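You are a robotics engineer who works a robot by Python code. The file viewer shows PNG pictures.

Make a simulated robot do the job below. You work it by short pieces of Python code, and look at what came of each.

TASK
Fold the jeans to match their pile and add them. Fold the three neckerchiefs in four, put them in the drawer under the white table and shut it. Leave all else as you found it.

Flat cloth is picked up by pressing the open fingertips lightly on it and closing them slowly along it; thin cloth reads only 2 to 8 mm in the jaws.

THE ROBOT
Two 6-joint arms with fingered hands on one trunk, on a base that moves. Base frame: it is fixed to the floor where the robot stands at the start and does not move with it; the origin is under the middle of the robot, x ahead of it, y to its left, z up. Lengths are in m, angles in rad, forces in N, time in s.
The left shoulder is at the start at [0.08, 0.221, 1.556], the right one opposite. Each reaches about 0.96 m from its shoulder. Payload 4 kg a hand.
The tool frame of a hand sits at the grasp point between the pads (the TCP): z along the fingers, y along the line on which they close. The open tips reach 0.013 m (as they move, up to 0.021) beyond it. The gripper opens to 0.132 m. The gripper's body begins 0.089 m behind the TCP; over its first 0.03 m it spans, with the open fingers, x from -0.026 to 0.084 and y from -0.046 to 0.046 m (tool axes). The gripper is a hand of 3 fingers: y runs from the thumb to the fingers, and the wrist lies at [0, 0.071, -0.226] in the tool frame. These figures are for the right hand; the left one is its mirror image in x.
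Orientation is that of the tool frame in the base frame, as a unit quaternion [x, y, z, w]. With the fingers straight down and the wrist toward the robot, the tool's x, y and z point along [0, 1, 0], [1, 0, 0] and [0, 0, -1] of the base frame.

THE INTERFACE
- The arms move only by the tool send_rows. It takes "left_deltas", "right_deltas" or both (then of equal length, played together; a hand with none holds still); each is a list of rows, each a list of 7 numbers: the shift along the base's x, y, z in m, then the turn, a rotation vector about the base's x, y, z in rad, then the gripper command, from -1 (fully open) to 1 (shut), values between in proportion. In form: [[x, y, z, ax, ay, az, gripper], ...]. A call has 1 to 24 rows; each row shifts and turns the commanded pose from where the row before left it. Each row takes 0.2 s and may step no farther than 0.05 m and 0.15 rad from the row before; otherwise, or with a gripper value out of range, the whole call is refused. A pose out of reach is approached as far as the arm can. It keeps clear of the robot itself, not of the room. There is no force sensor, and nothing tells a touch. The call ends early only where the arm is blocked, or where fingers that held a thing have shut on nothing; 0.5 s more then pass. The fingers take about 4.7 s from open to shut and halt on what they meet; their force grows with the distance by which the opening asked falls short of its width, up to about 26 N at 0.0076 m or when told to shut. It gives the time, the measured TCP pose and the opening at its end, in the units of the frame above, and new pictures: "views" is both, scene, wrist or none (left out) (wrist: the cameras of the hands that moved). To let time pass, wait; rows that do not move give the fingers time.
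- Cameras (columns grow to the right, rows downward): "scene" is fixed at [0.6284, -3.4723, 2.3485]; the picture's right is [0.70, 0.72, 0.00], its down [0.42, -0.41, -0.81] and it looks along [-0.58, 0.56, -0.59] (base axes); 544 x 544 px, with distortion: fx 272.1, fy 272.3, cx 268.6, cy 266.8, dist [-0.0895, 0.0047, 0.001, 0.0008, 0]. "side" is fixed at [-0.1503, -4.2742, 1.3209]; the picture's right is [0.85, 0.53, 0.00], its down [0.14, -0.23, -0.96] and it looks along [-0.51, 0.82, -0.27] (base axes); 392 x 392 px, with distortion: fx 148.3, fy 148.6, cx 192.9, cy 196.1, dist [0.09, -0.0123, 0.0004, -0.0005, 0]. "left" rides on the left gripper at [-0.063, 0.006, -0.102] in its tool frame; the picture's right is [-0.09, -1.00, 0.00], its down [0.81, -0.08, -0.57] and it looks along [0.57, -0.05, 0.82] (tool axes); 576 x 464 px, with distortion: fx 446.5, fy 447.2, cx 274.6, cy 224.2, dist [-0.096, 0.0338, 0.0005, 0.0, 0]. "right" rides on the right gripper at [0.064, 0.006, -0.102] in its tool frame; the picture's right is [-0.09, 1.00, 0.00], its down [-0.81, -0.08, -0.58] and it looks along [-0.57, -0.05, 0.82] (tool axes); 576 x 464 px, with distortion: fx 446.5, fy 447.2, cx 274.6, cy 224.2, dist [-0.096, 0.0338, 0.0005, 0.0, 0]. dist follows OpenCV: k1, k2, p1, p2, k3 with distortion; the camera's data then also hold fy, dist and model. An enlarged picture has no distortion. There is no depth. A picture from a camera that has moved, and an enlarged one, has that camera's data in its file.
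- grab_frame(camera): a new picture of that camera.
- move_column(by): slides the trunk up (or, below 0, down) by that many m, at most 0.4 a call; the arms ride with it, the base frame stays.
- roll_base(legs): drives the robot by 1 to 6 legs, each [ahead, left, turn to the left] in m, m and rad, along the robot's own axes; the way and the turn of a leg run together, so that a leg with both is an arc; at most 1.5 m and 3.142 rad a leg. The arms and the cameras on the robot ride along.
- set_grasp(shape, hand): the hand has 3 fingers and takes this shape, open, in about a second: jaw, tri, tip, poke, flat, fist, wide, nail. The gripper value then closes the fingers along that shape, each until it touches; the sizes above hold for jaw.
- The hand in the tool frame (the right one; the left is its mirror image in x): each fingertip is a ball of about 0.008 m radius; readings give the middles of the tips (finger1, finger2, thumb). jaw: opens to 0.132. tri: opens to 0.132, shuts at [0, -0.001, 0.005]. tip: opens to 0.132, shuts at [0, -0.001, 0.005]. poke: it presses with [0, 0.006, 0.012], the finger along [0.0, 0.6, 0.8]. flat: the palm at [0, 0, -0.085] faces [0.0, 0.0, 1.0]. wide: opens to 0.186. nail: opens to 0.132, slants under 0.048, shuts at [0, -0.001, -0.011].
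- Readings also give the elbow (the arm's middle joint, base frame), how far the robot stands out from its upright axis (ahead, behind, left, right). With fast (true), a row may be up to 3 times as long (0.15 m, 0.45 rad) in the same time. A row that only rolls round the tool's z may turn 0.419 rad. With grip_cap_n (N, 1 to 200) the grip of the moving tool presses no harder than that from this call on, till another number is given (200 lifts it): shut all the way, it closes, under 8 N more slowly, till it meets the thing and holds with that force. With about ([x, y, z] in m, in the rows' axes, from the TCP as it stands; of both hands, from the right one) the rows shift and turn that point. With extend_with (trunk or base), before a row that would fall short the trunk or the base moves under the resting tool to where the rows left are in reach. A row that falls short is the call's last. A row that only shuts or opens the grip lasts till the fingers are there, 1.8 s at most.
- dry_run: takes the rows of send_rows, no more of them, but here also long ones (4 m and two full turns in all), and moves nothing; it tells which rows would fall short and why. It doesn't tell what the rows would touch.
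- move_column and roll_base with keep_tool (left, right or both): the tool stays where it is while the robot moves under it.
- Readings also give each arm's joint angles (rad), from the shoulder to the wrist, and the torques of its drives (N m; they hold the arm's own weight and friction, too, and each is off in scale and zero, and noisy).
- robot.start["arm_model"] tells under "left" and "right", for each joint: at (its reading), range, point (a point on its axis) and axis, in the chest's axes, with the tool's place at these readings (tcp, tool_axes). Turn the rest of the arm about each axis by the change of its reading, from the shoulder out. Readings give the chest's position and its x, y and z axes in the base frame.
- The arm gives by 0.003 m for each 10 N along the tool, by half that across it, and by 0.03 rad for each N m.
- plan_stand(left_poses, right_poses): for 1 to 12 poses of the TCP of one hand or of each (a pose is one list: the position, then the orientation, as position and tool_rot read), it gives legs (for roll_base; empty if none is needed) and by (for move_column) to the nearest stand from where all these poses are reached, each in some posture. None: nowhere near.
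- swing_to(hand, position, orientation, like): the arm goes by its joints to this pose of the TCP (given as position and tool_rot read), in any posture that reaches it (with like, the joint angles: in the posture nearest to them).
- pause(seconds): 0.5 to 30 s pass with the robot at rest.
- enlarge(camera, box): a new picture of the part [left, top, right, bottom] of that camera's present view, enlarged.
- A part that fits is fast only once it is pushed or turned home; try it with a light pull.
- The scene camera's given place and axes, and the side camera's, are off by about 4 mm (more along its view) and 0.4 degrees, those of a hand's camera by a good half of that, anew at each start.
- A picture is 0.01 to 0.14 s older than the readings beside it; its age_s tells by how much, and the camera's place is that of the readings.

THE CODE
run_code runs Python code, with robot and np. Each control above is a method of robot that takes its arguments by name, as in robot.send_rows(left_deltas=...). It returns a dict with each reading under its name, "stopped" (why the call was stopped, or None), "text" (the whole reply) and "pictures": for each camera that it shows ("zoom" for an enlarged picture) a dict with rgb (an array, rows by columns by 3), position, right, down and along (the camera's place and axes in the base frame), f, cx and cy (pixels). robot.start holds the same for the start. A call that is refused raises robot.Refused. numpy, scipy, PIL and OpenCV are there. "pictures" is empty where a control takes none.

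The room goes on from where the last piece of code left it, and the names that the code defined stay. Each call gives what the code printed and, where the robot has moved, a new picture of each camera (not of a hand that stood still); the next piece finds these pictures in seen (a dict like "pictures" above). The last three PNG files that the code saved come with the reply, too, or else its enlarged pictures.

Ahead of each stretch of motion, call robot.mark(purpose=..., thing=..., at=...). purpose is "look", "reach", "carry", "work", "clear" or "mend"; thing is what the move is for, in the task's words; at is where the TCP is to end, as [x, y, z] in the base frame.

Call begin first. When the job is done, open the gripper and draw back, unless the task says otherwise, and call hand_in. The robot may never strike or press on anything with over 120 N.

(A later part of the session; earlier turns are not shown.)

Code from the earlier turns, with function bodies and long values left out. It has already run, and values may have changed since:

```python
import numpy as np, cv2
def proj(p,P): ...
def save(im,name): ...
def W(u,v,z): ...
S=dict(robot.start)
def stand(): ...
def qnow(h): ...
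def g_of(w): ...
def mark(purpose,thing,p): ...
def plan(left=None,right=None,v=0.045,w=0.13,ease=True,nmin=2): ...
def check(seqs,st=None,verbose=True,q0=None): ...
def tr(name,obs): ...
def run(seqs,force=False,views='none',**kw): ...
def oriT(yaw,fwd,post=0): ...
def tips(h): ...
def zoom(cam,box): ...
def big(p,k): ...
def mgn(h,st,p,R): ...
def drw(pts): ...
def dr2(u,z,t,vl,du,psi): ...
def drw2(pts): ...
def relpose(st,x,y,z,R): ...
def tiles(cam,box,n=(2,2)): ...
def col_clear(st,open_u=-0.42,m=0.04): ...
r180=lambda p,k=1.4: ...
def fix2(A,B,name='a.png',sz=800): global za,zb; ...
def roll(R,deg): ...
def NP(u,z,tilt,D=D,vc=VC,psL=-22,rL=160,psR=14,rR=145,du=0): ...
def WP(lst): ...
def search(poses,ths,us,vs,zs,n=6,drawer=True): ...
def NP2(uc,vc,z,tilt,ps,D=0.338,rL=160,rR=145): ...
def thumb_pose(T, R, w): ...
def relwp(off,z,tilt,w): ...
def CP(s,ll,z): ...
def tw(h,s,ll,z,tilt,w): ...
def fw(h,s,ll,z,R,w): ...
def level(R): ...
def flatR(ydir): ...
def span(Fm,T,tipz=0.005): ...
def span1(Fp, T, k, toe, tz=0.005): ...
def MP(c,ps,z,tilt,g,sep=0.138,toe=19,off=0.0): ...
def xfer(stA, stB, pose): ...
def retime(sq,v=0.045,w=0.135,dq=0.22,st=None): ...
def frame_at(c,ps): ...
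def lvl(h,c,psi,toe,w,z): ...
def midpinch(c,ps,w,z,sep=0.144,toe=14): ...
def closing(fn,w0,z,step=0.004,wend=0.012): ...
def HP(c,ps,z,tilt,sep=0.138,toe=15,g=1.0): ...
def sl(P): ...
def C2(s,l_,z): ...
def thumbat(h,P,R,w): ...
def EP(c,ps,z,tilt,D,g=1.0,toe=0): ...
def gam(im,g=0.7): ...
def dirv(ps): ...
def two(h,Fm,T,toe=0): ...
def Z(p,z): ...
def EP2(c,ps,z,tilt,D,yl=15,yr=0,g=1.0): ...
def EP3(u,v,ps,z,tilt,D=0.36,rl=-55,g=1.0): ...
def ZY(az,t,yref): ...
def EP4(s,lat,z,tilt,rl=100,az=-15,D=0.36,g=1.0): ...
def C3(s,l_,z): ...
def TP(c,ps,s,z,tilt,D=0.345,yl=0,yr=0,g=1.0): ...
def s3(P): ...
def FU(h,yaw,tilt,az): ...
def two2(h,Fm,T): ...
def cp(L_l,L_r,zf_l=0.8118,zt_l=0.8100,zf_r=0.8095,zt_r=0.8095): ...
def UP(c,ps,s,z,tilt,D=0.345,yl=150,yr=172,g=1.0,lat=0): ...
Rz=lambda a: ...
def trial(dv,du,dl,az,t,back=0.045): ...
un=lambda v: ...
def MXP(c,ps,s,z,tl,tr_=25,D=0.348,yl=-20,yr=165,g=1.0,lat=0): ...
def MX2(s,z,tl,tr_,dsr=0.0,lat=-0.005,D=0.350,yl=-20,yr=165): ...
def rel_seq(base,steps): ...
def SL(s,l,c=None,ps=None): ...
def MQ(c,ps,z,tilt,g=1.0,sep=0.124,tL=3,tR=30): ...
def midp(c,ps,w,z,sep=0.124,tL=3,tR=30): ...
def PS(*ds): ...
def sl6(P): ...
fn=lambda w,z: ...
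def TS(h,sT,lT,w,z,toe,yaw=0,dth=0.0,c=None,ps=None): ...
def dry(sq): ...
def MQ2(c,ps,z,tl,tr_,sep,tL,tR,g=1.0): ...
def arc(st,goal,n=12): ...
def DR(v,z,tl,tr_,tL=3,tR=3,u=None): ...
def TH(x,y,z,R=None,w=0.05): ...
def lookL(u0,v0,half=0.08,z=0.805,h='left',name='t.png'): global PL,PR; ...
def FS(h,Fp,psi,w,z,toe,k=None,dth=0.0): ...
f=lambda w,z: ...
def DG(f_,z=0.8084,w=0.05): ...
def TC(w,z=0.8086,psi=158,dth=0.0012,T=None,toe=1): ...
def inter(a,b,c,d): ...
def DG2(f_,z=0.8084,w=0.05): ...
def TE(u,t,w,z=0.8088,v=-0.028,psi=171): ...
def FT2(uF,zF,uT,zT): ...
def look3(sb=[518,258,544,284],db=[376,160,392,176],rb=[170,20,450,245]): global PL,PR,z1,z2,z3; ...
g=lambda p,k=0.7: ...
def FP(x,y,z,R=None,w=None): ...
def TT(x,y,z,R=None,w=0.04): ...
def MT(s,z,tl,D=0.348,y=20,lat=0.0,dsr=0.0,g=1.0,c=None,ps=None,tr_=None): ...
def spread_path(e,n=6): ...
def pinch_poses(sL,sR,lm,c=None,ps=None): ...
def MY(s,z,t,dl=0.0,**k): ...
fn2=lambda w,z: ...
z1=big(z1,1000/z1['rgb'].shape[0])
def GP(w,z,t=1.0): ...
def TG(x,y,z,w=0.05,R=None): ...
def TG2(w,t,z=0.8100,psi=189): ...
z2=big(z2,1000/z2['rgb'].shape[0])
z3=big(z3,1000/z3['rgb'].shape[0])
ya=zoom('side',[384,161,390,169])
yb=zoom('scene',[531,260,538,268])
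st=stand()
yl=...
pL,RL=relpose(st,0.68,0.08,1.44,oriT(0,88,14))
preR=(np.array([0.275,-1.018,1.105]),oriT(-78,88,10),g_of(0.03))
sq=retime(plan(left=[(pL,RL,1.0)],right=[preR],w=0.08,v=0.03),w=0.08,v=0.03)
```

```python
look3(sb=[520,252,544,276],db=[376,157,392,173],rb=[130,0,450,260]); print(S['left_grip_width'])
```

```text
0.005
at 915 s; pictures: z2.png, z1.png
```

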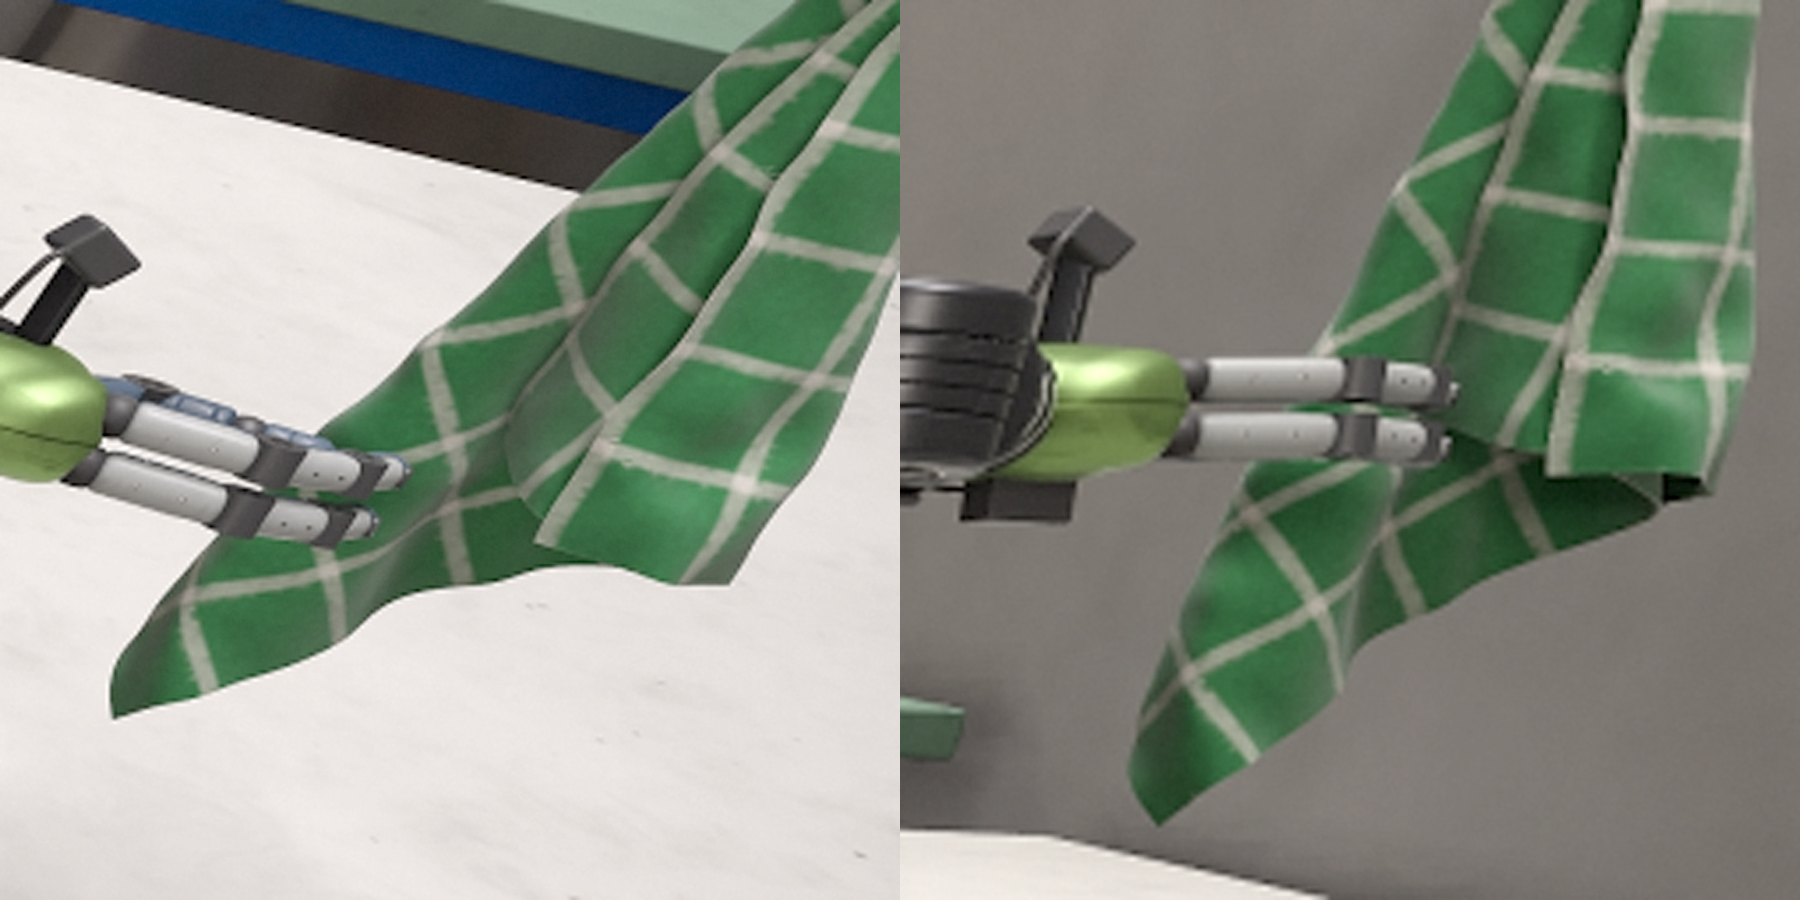

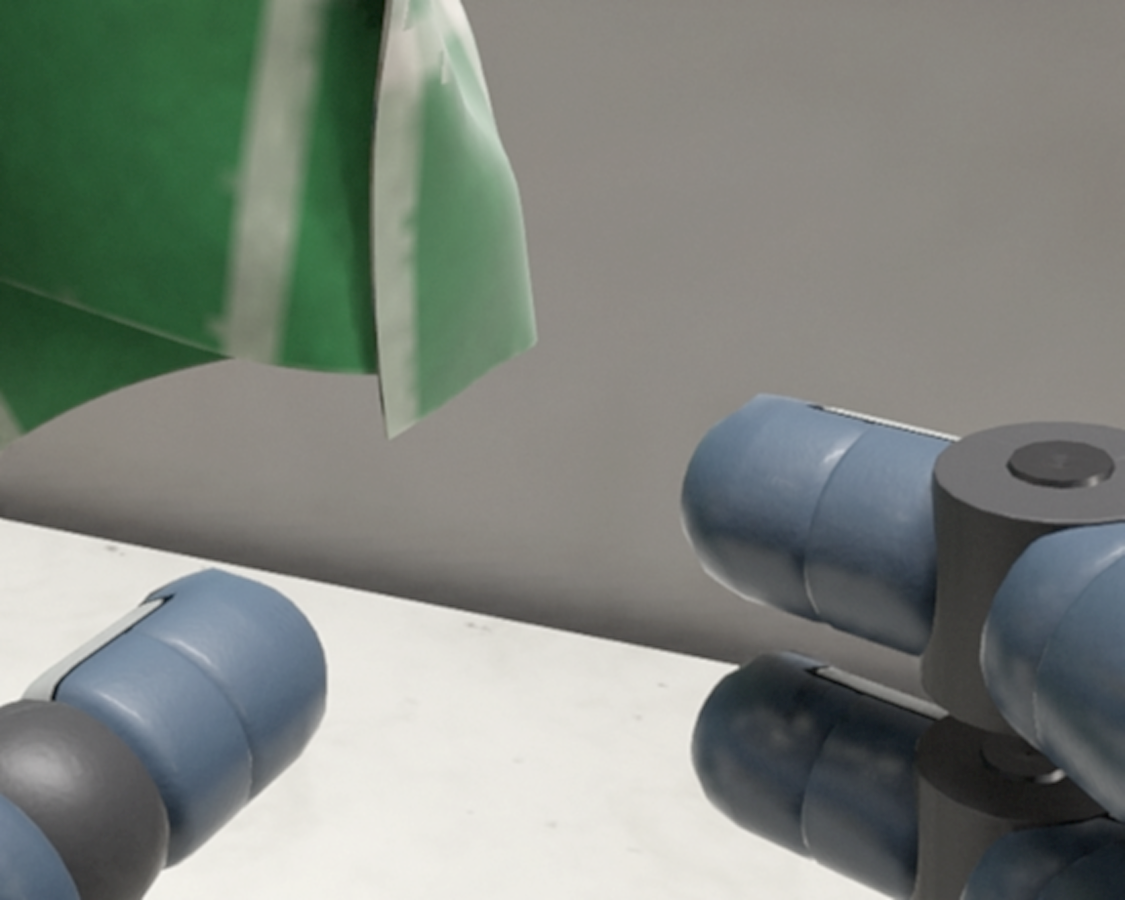

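```python
K=tr('corner',[(z2,535,541),(z3,645,475),(z1,388,437)]); tr('corner fixed',[(z2,535,541),(z3,645,475)])
U1=tr('up1',[(z2,603,443),(z3,668,362)]); U2=tr('up2',[(z2,690,350),(z3,712,245)]); L1=tr('low1',[(z2,686,583),(z3,812,484)]); I1=tr('in11',[(z2,742,485),(z3,812,370)])
tr('low1 r',[(z2,686,583),(z3,812,484),(z1,536,342)])
N1=tr('inner low',[(z2,524,486),(z3,608,446),(z1,250,361)])
N2=tr('inner up',[(z2,614,410),(z3,660,337)])
N3=tr('inner edge',[(z2,571,345),(z3,557,312)])
tr('big fold',[(z2,428,340),(z3,432,338)]); tr('big2',[(z2,455,443),(z3,505,470)])
print(np.round(tips('right'),4))
for t in tips('right'): print(proj(z1,W(*t)).round())
```

```text
corner [ 0.3523 -0.9896  1.0878] [0.0011, 0.0013, 0.0006]
corner fixed [ 0.3536 -0.9863  1.0868] [0.0009, 0.0009]
up1 [ 0.3529 -0.9803  1.1333] [0.0009, 0.0009]
up2 [ 0.3558 -0.98    1.1814] [0.0004, 0.0004]
low1 [ 0.4024 -0.9903  1.0859] [0.003, 0.003]
in11 [ 0.3967 -0.9834  1.1315] [0.0012, 0.0012]
low1 r [ 0.3975 -1.0011  1.0882] [0.0043, 0.0032, 0.0015]
inner low [ 0.3451 -0.9728  1.0995] [0.0042, 0.003, 0.0014]
inner up [ 0.3532 -0.9695  1.1433] [0.0015, 0.0015]
inner edge [ 0.3404 -0.9307  1.1504] [0.0004, 0.0004]
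big fold [ 0.2998 -0.9348  1.139 ] [0.0008, 0.0008]
big2 [ 0.3403 -0.9171  1.0855] [0.0068, 0.0068]
[[ 0.2838 -1.0362  1.1207]
 [ 0.2834 -1.0419  1.0977]
 [ 0.2743 -0.9945  1.1   ]]
[780. 510.]
[786. 763.]
[224. 691.]
at 915 s; pictures: none, as the robot has not moved
```

```python
dz=0.0; Rq=oriT(-76,97,18)
pth=[TT(0.315,-0.9865,1.101,Rq,0.024),TT(0.345,-0.9785,1.102,Rq,0.02),TT(0.356,-0.9775,1.102,Rq,0.02)]
print([round(float(mgn('right',st,*p[:2])[0]),2) for p in pth])
sq=plan(right=pth,v=[0.02,0.012,0.006],w=0.07); check(sq)
r=run(sq,grip_cap_n=12); print(np.round(tips('right'),4))
look3(sb=[520,252,544,276],db=[376,157,392,173],rb=[110,30,430,290])
```

```text
[0.61, 0.7, 0.71]
check right rows 9 margin 0.46 at row 0 joint 1 wrist 0.75 elbow z 1.20 dq 0.12 q_end [-0.23  0.24  1.06  1.71 -0.91 -0.56]
[[ 0.3645 -1.0084  1.1233]
 [ 0.3691 -1.0126  1.0999]
 [ 0.3552 -0.9757  1.102 ]]
at 919 s; pictures: scene, right, side, z2.png, z1.png
```

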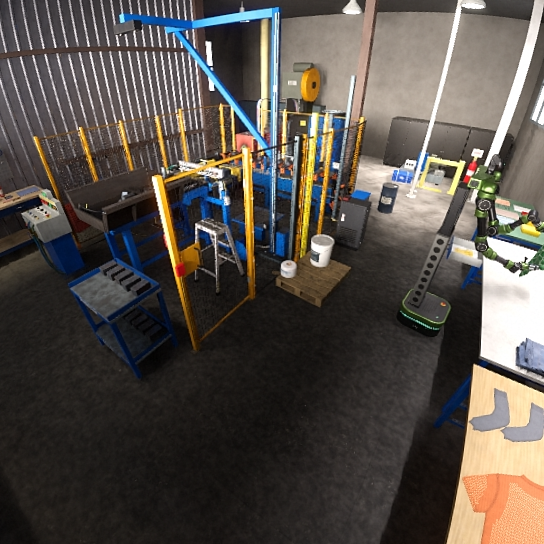

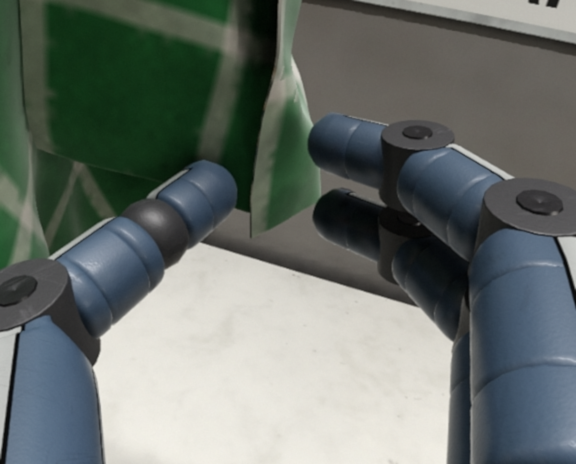

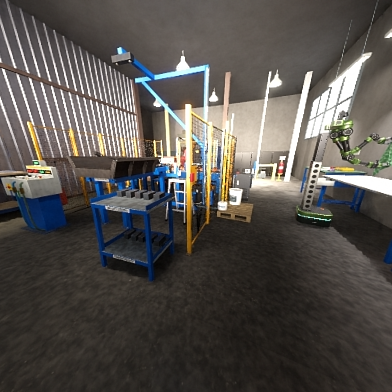

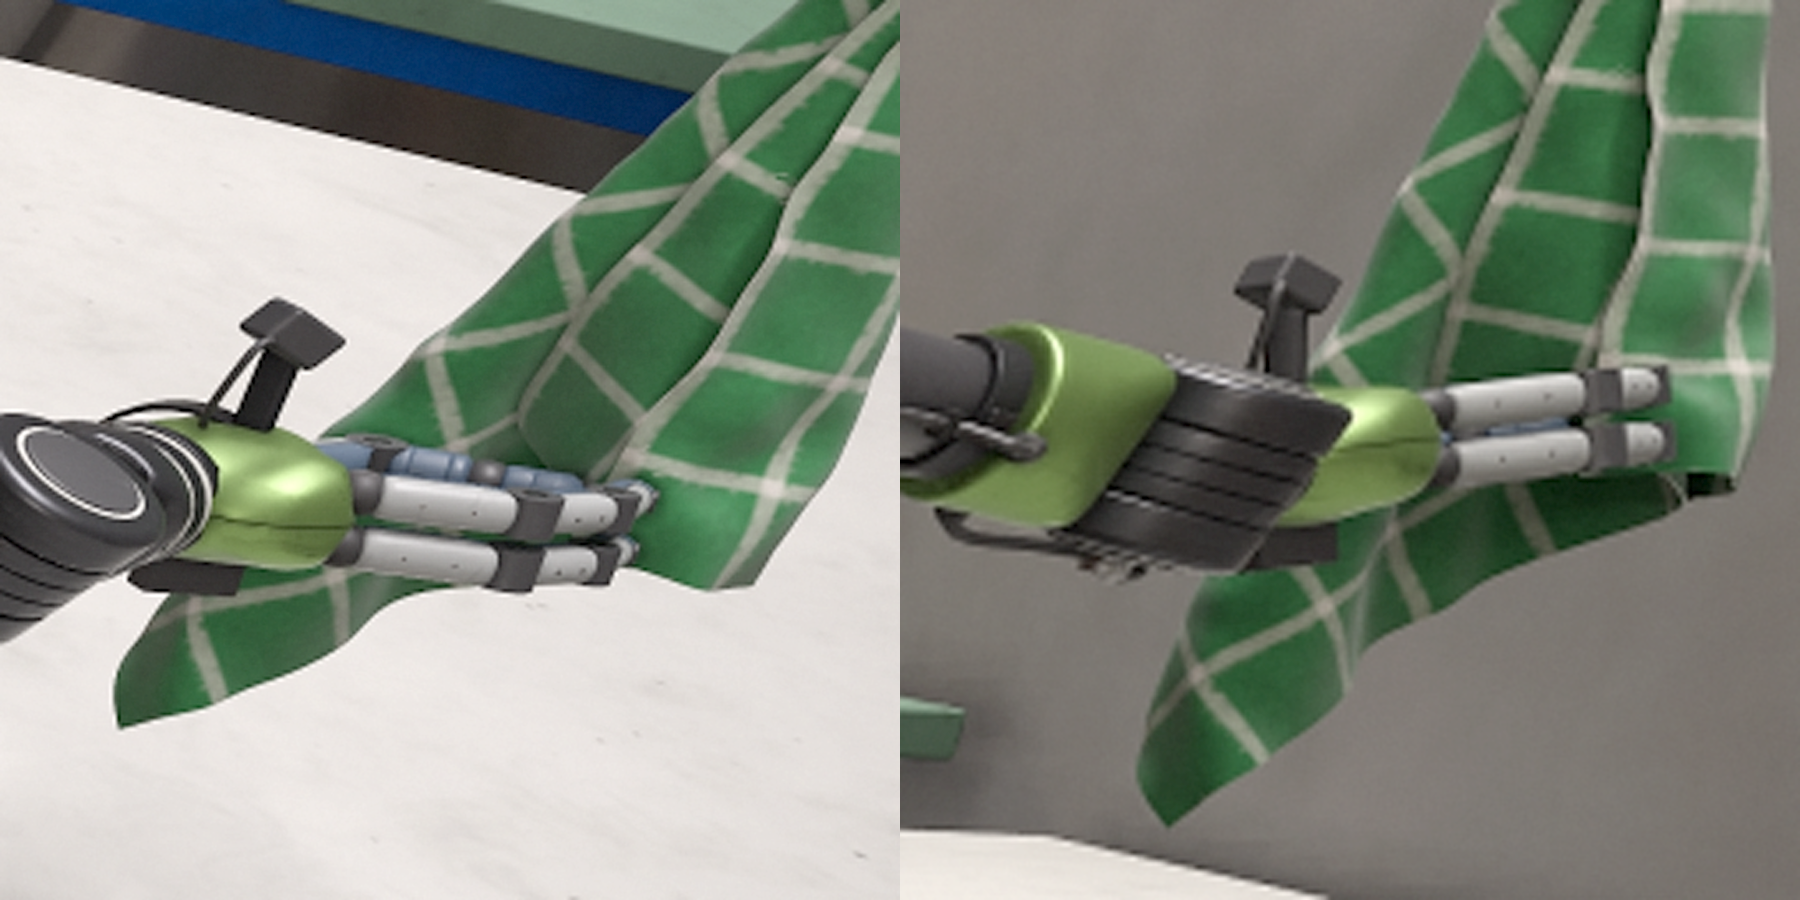

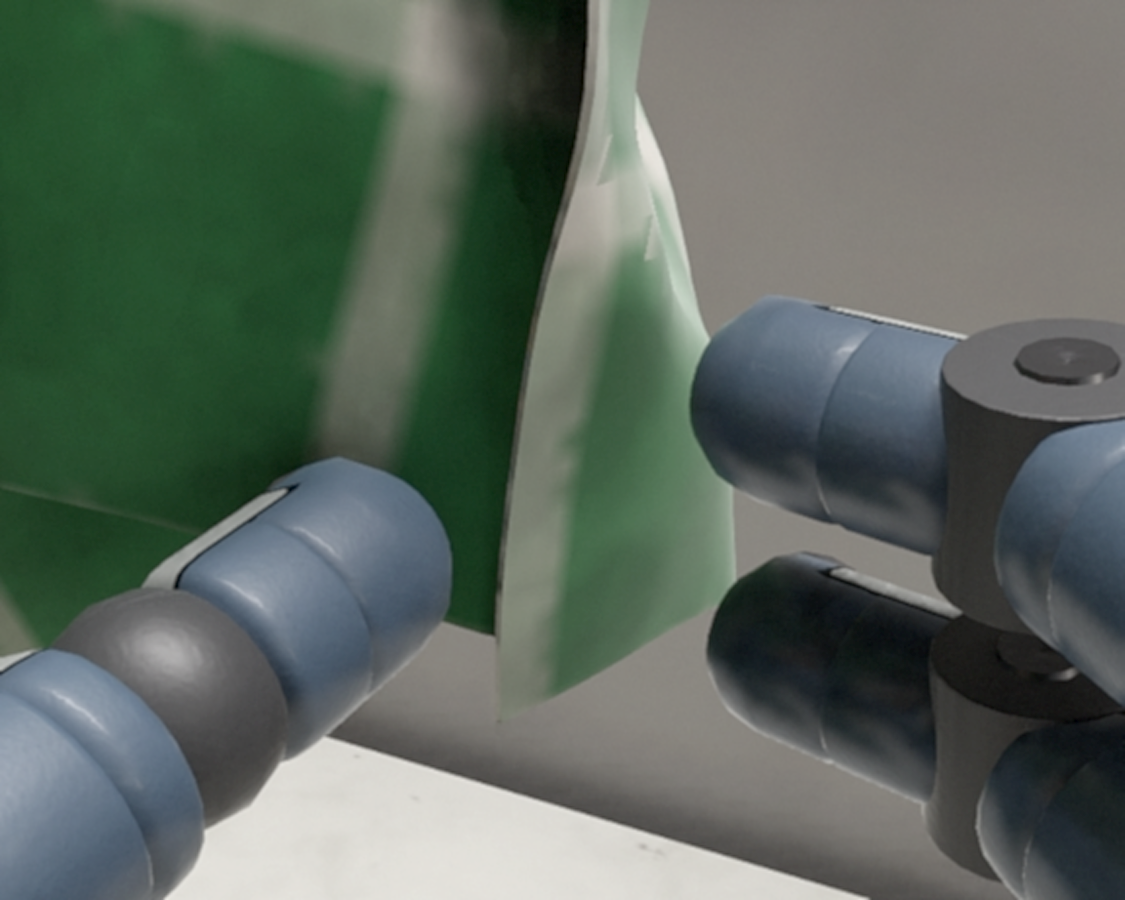

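```python
pth=[TT(0.353,-0.979,1.086,Rq,0.02),TT(0.353,-0.980,1.084,Rq,0.02)]
sq=plan(right=pth,v=0.006,w=0.07); sq['right']+=[sq['right'][-1]]*2
sq['right']+=[TT(0.358,-0.981,1.084,Rq,0.02),TT(0.364,-0.982,1.084,Rq,0.02),TT(0.369,-0.983,1.085,Rq,0.02),TT(0.371,-0.985,1.089,Rq,0.02),TT(0.371,-0.989,1.093,Rq,0.02),TT(0.371,-0.994,1.097,Rq,0.02),TT(0.372,-0.999,1.101,Rq,0.02),TT(0.372,-1.003,1.103,Rq,0.02)]
check(sq)
r=run(sq,grip_cap_n=12); print(np.round(tips('right'),4))
look3(sb=[520,252,544,276],db=[376,157,392,173],rb=[110,30,430,290])
```

```text
check right rows 15 margin 0.56 at row 9 joint 2 wrist 0.91 elbow z 1.22 dq 0.03 q_end [-0.17  0.29  1.    1.7  -0.96 -0.57]
[[ 0.3807 -1.0339  1.1235]
 [ 0.3854 -1.0381  1.1001]
 [ 0.3714 -1.0012  1.1022]]
at 922 s; pictures: scene, right, side, z2.png, z1.png
```

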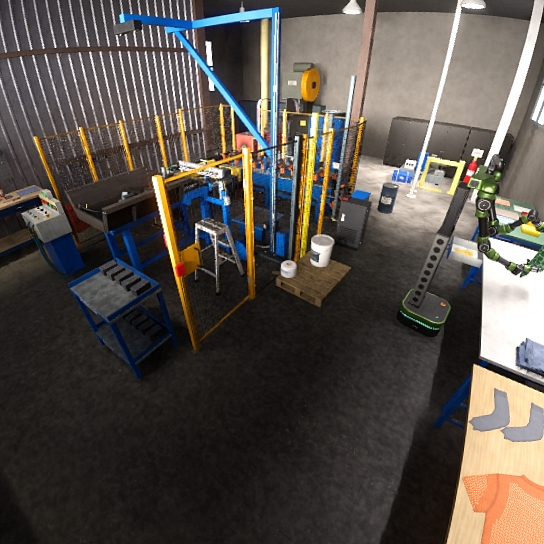

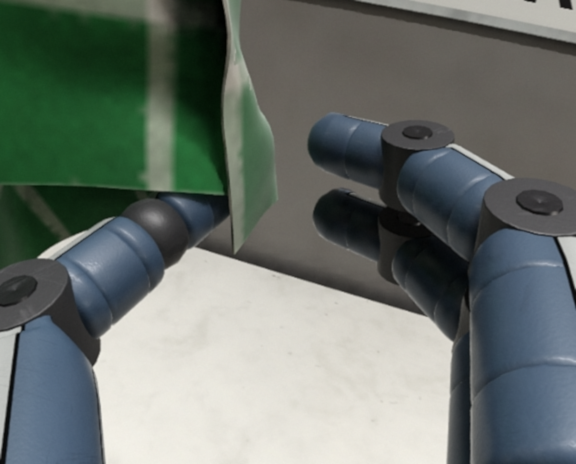

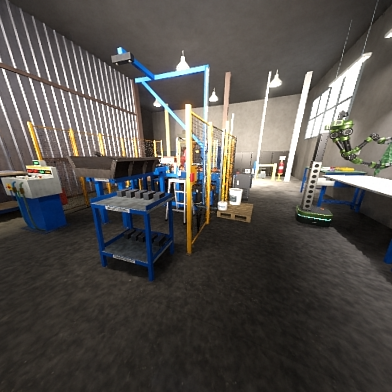

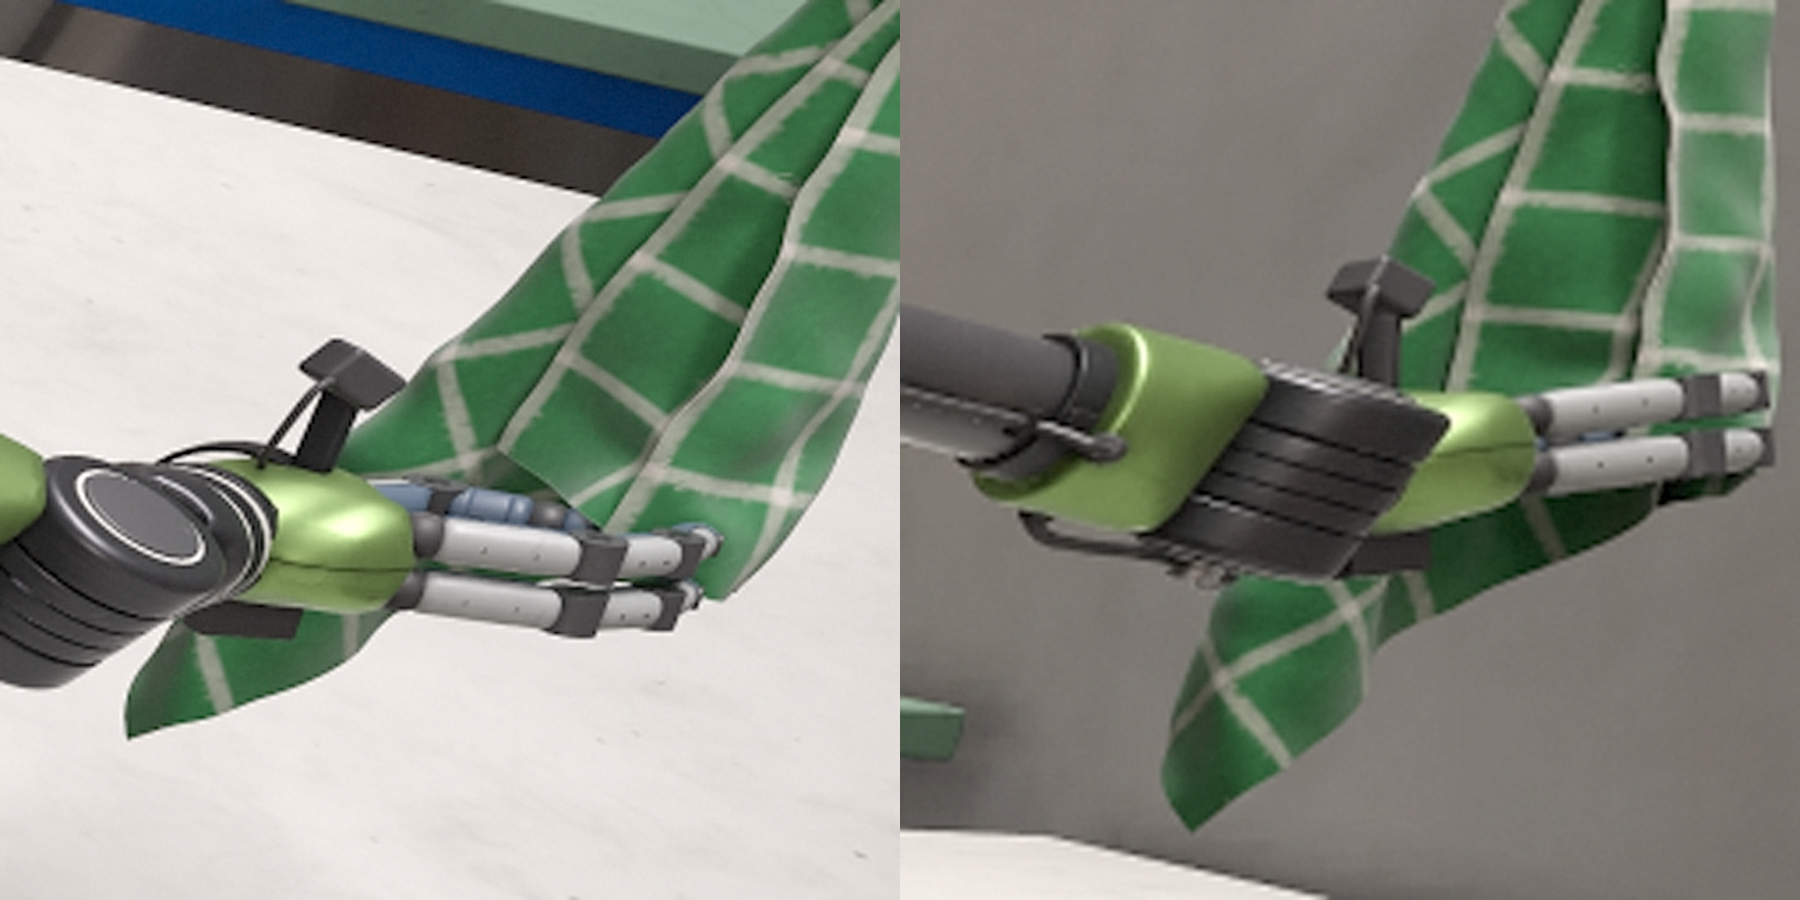

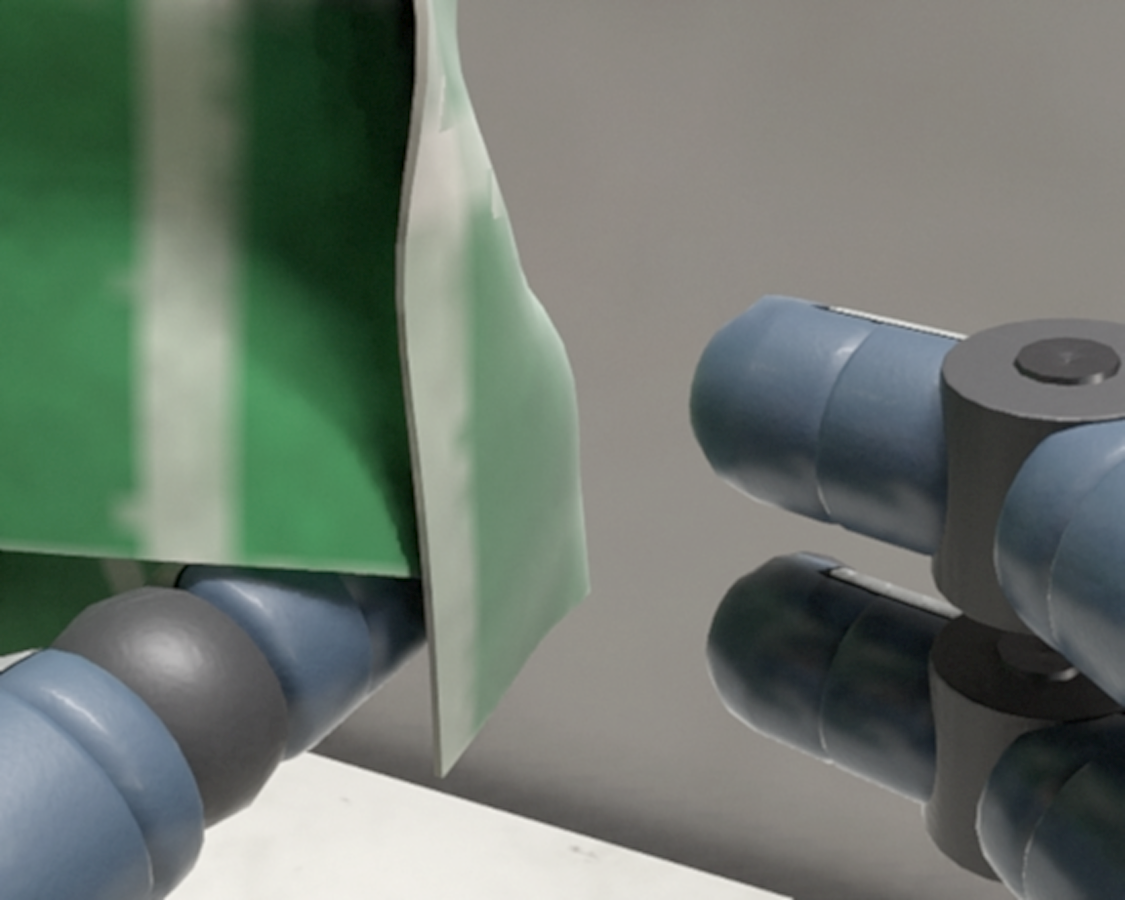

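```python
rows=[TT(0.370,-1.005,1.099,Rq,0.02),TT(0.368,-1.008,1.096,Rq,0.02),TT(0.367,-1.011,1.094,Rq,0.02)]
r=run({'right':rows},grip_cap_n=12); print(np.round(tips('right'),4))
look3(sb=[520,252,544,276],db=[376,157,392,173],rb=[110,30,430,290])
```

```text
[[ 0.375  -1.042   1.1152]
 [ 0.3796 -1.0462  1.0918]
 [ 0.3657 -1.0093  1.0939]]
at 924 s; pictures: scene, right, side, z2.png, z1.png
```

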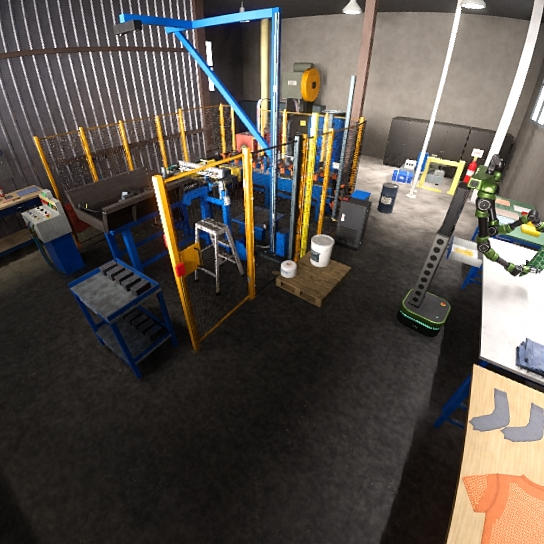

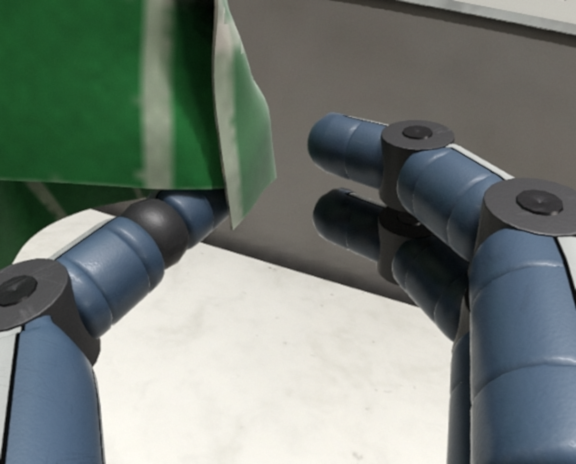

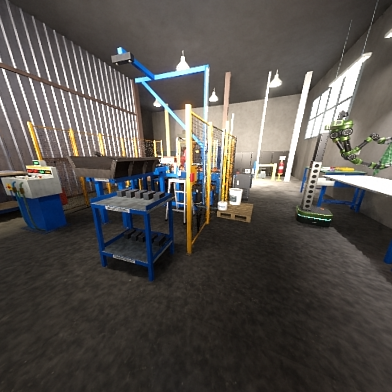

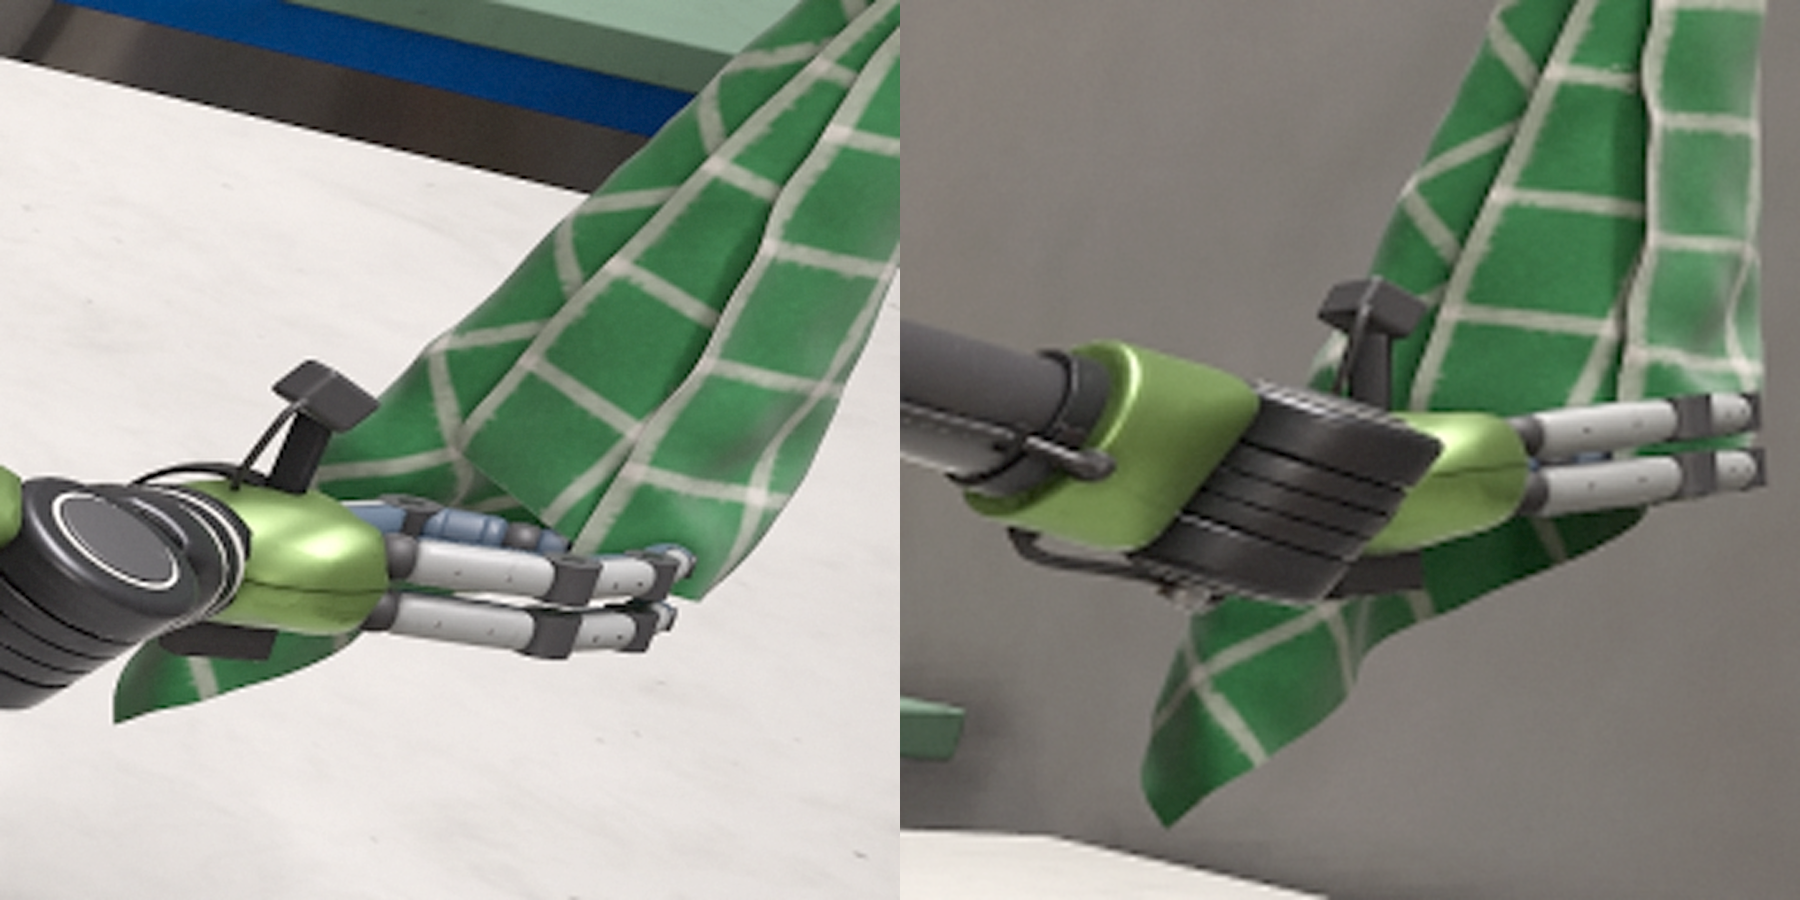

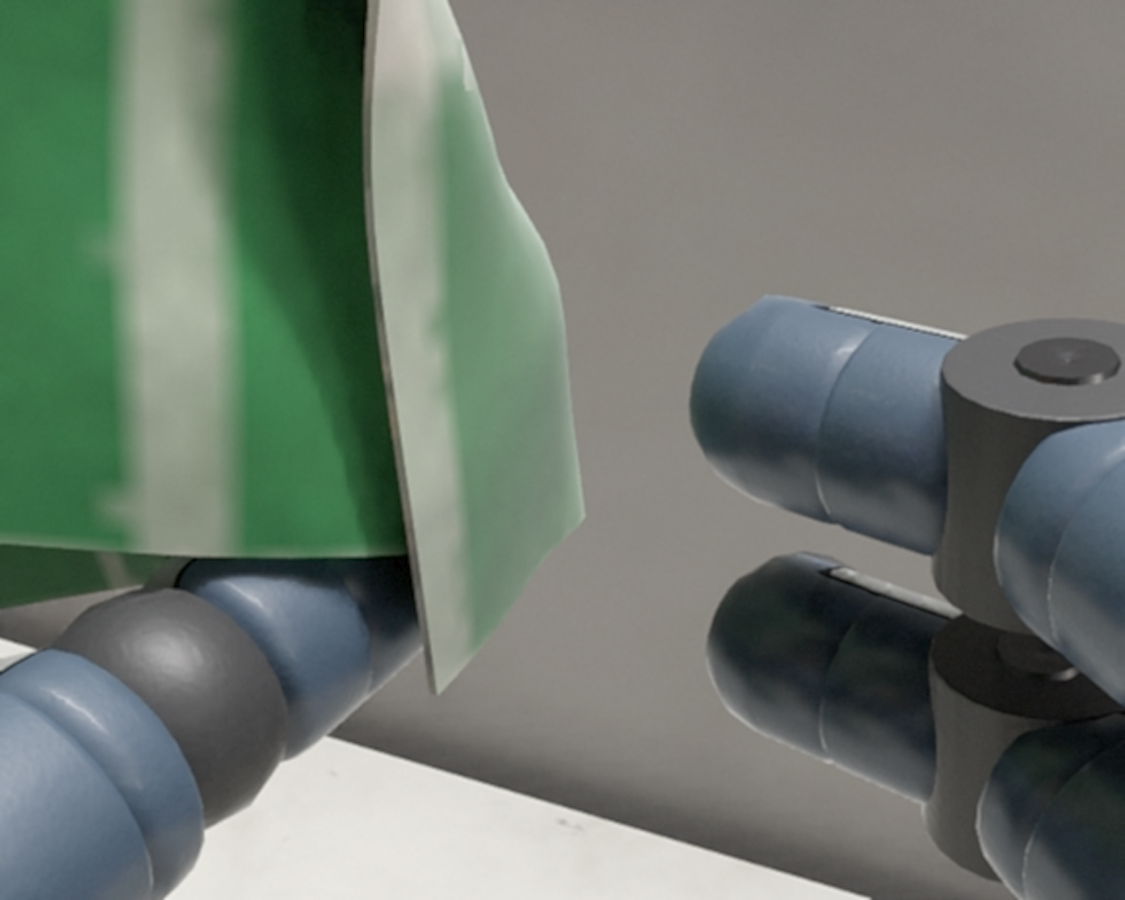

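```python
mark('mend','green neckerchief: second corner',[0.338,-0.983,1.09])
pth=[TT(0.367,-1.002,1.083,Rq,0.02),TT(0.362,-0.990,1.074,Rq,0.02),TT(0.342,-0.985,1.076,Rq,0.02),TT(0.334,-0.984,1.092,Rq,0.02)]
sq=plan(right=pth,v=0.009,w=0.07); check(sq)
r=run(sq,grip_cap_n=12); print(np.round(tips('right'),4))
```

```text
check right rows 9 margin 0.53 at row 3 joint 2 wrist 0.92 elbow z 1.22 dq 0.06 q_end [-0.22  0.18  1.11  1.71 -0.92 -0.57]
[[ 0.342  -1.0154  1.1128]
 [ 0.3467 -1.0196  1.0894]
 [ 0.3327 -0.9827  1.0915]]
at 926 s; pictures: scene, right, side
```

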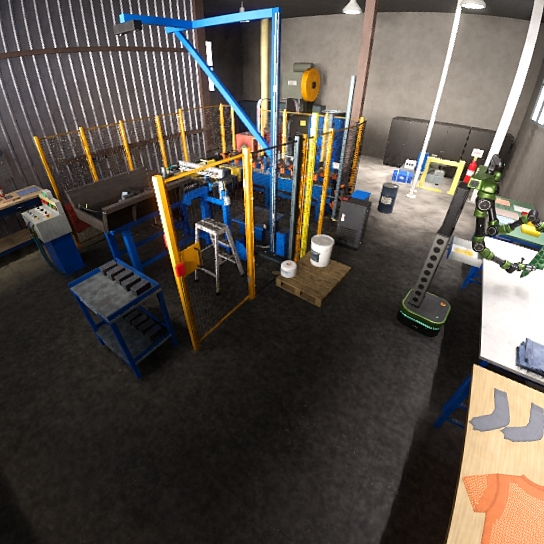

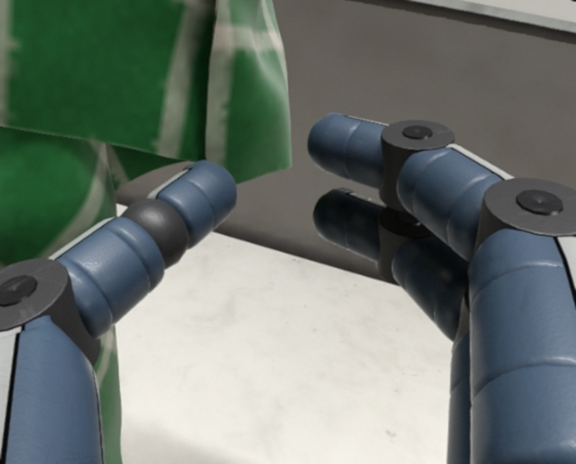

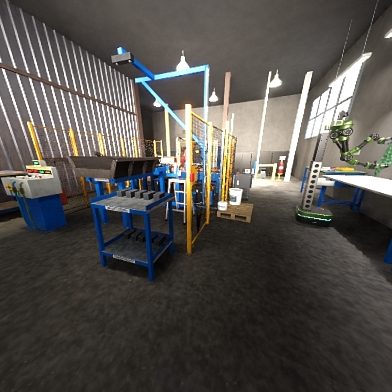

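```python
look3(sb=[520,252,544,276],db=[376,157,392,173],rb=[110,0,430,260])
```

```text
at 927 s; pictures: z2.png, z1.png
```

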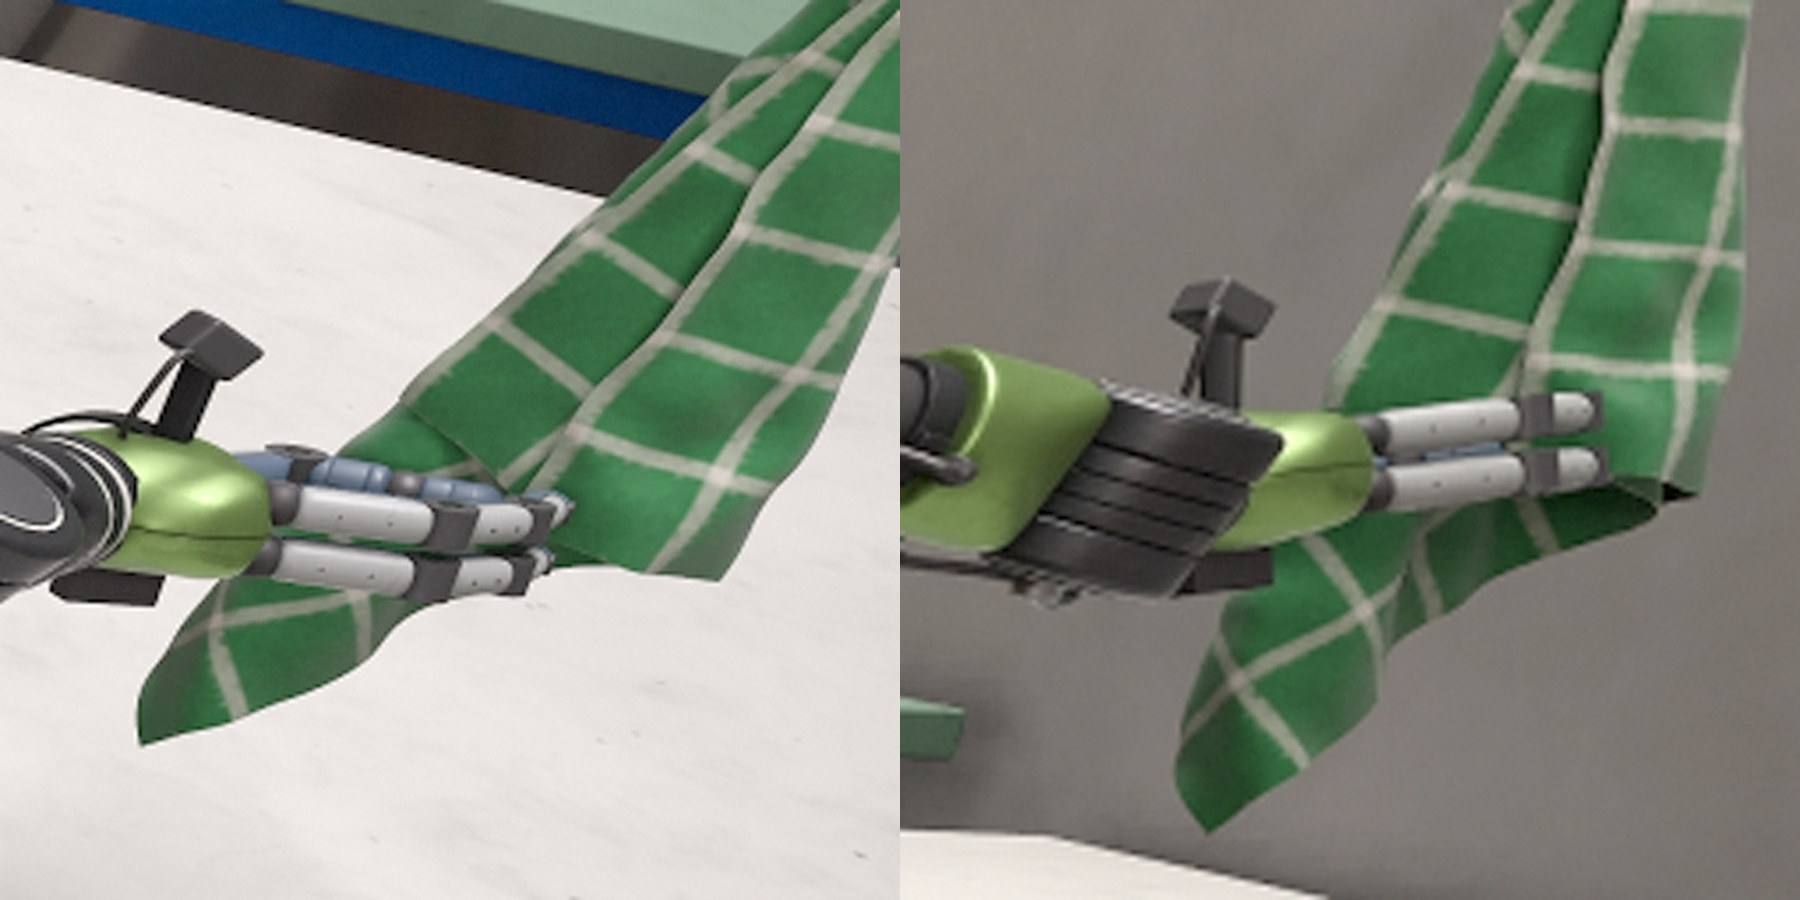

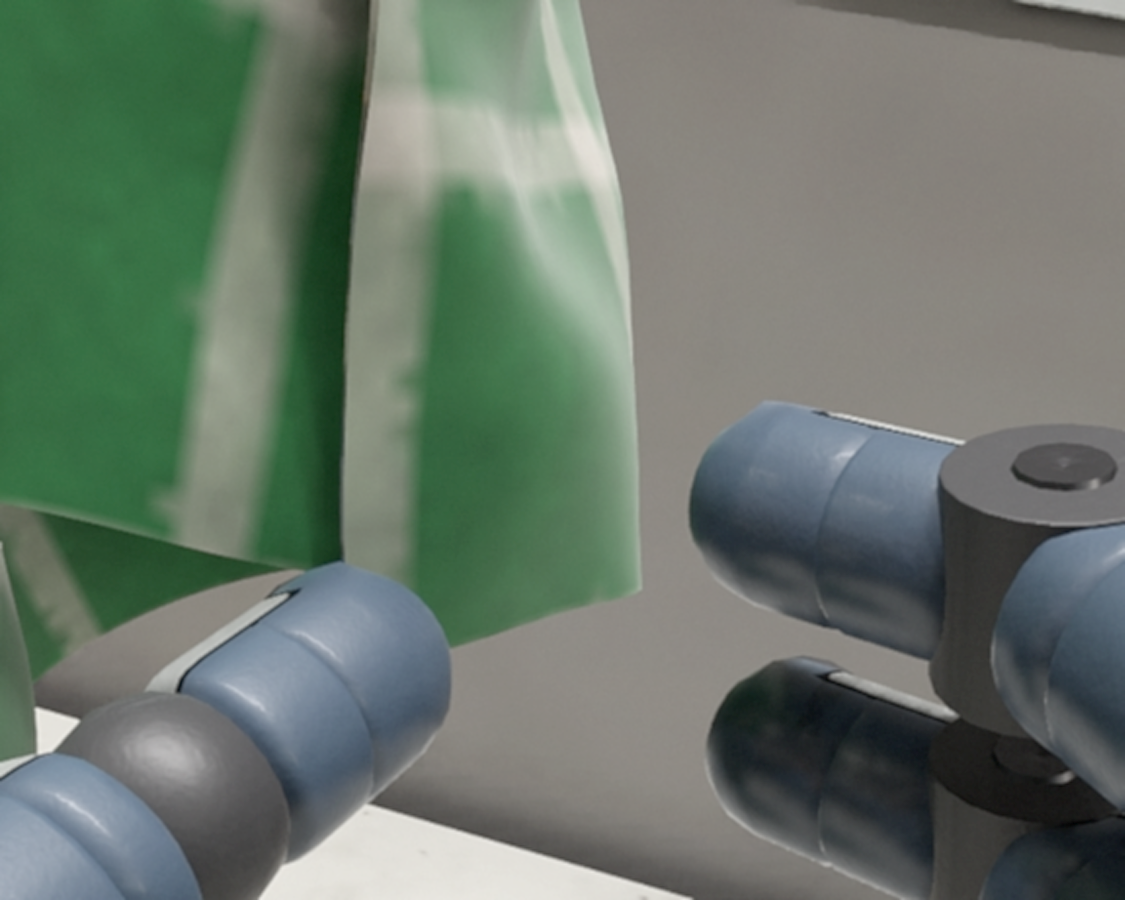

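```python
Ko=tr('outer up1',[(z2,570,427),(z3,632,358),(z1,395,140)]); tr('outer up1 fixed',[(z2,570,427),(z3,632,358)])
tr('outer up2',[(z2,663,336),(z3,685,243)]); tr('outer in11',[(z2,718,475),(z3,785,372)]); tr('outer low1',[(z2,654,571),(z3,775,485),(z1,632,590)])
Ki=tr('inner corner',[(z2,401,400),(z3,424,392)]); Ki1=tr('inner up1',[(z2,492,324),(z3,482,303)]); Ki2=tr('inner up2',[(z2,590,238),(z3,548,190)])
Li=tr('inner low1',[(z2,500,481),(z1,212,547)]); Ii=tr('inner in11',[(z2,592,395),(z1,300,15)])
tr('bottom',[(z2,141,745),(z3,308,832)]); tr('bigfold x',[(z2,216,622),(z3,338,680)])
yr=zoom('right',[0,0,300,300]); yr=big(yr,900/yr['rgb'].shape[0]); save(g(yr,0.6),'z3.png')
yl=zoom('left',[230,100,576,330]); save(g(big(yl,900/yl['rgb'].shape[0]),0.5),'z1.png')
```

```text
outer up1 [ 0.3417 -0.979   1.1347] [0.002, 0.001, 0.0011]
outer up1 fixed [ 0.3426 -0.9767  1.1347] [0.0014, 0.0014]
outer up2 [ 0.3481 -0.9764  1.1823] [0.0014, 0.0014]
outer in11 [ 0.391  -0.978   1.1304] [0.0018, 0.0018]
outer low1 [ 0.3901 -0.9929  1.0863] [0.0043, 0.0031, 0.0015]
inner corner [ 0.2998 -0.9442  1.1157] [0.0014, 0.0014]
inner up1 [ 0.3126 -0.9363  1.1538] [0.0, 0.0]
inner up2 [ 0.3198 -0.9407  1.2016] [0.0004, 0.0004]
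inner low1 [ 0.3371 -0.9679  1.1003] [0.0006, 0.0006]
inner in11 [ 0.3445 -0.9679  1.1439] [0.0035, 0.0035]
bottom [ 0.3037 -0.9439  0.9265] [0.001, 0.001]
bigfold x [ 0.2984 -0.9433  0.9929] [0.0011, 0.0011]
at 927 s; pictures: z3.png, z1.png
```

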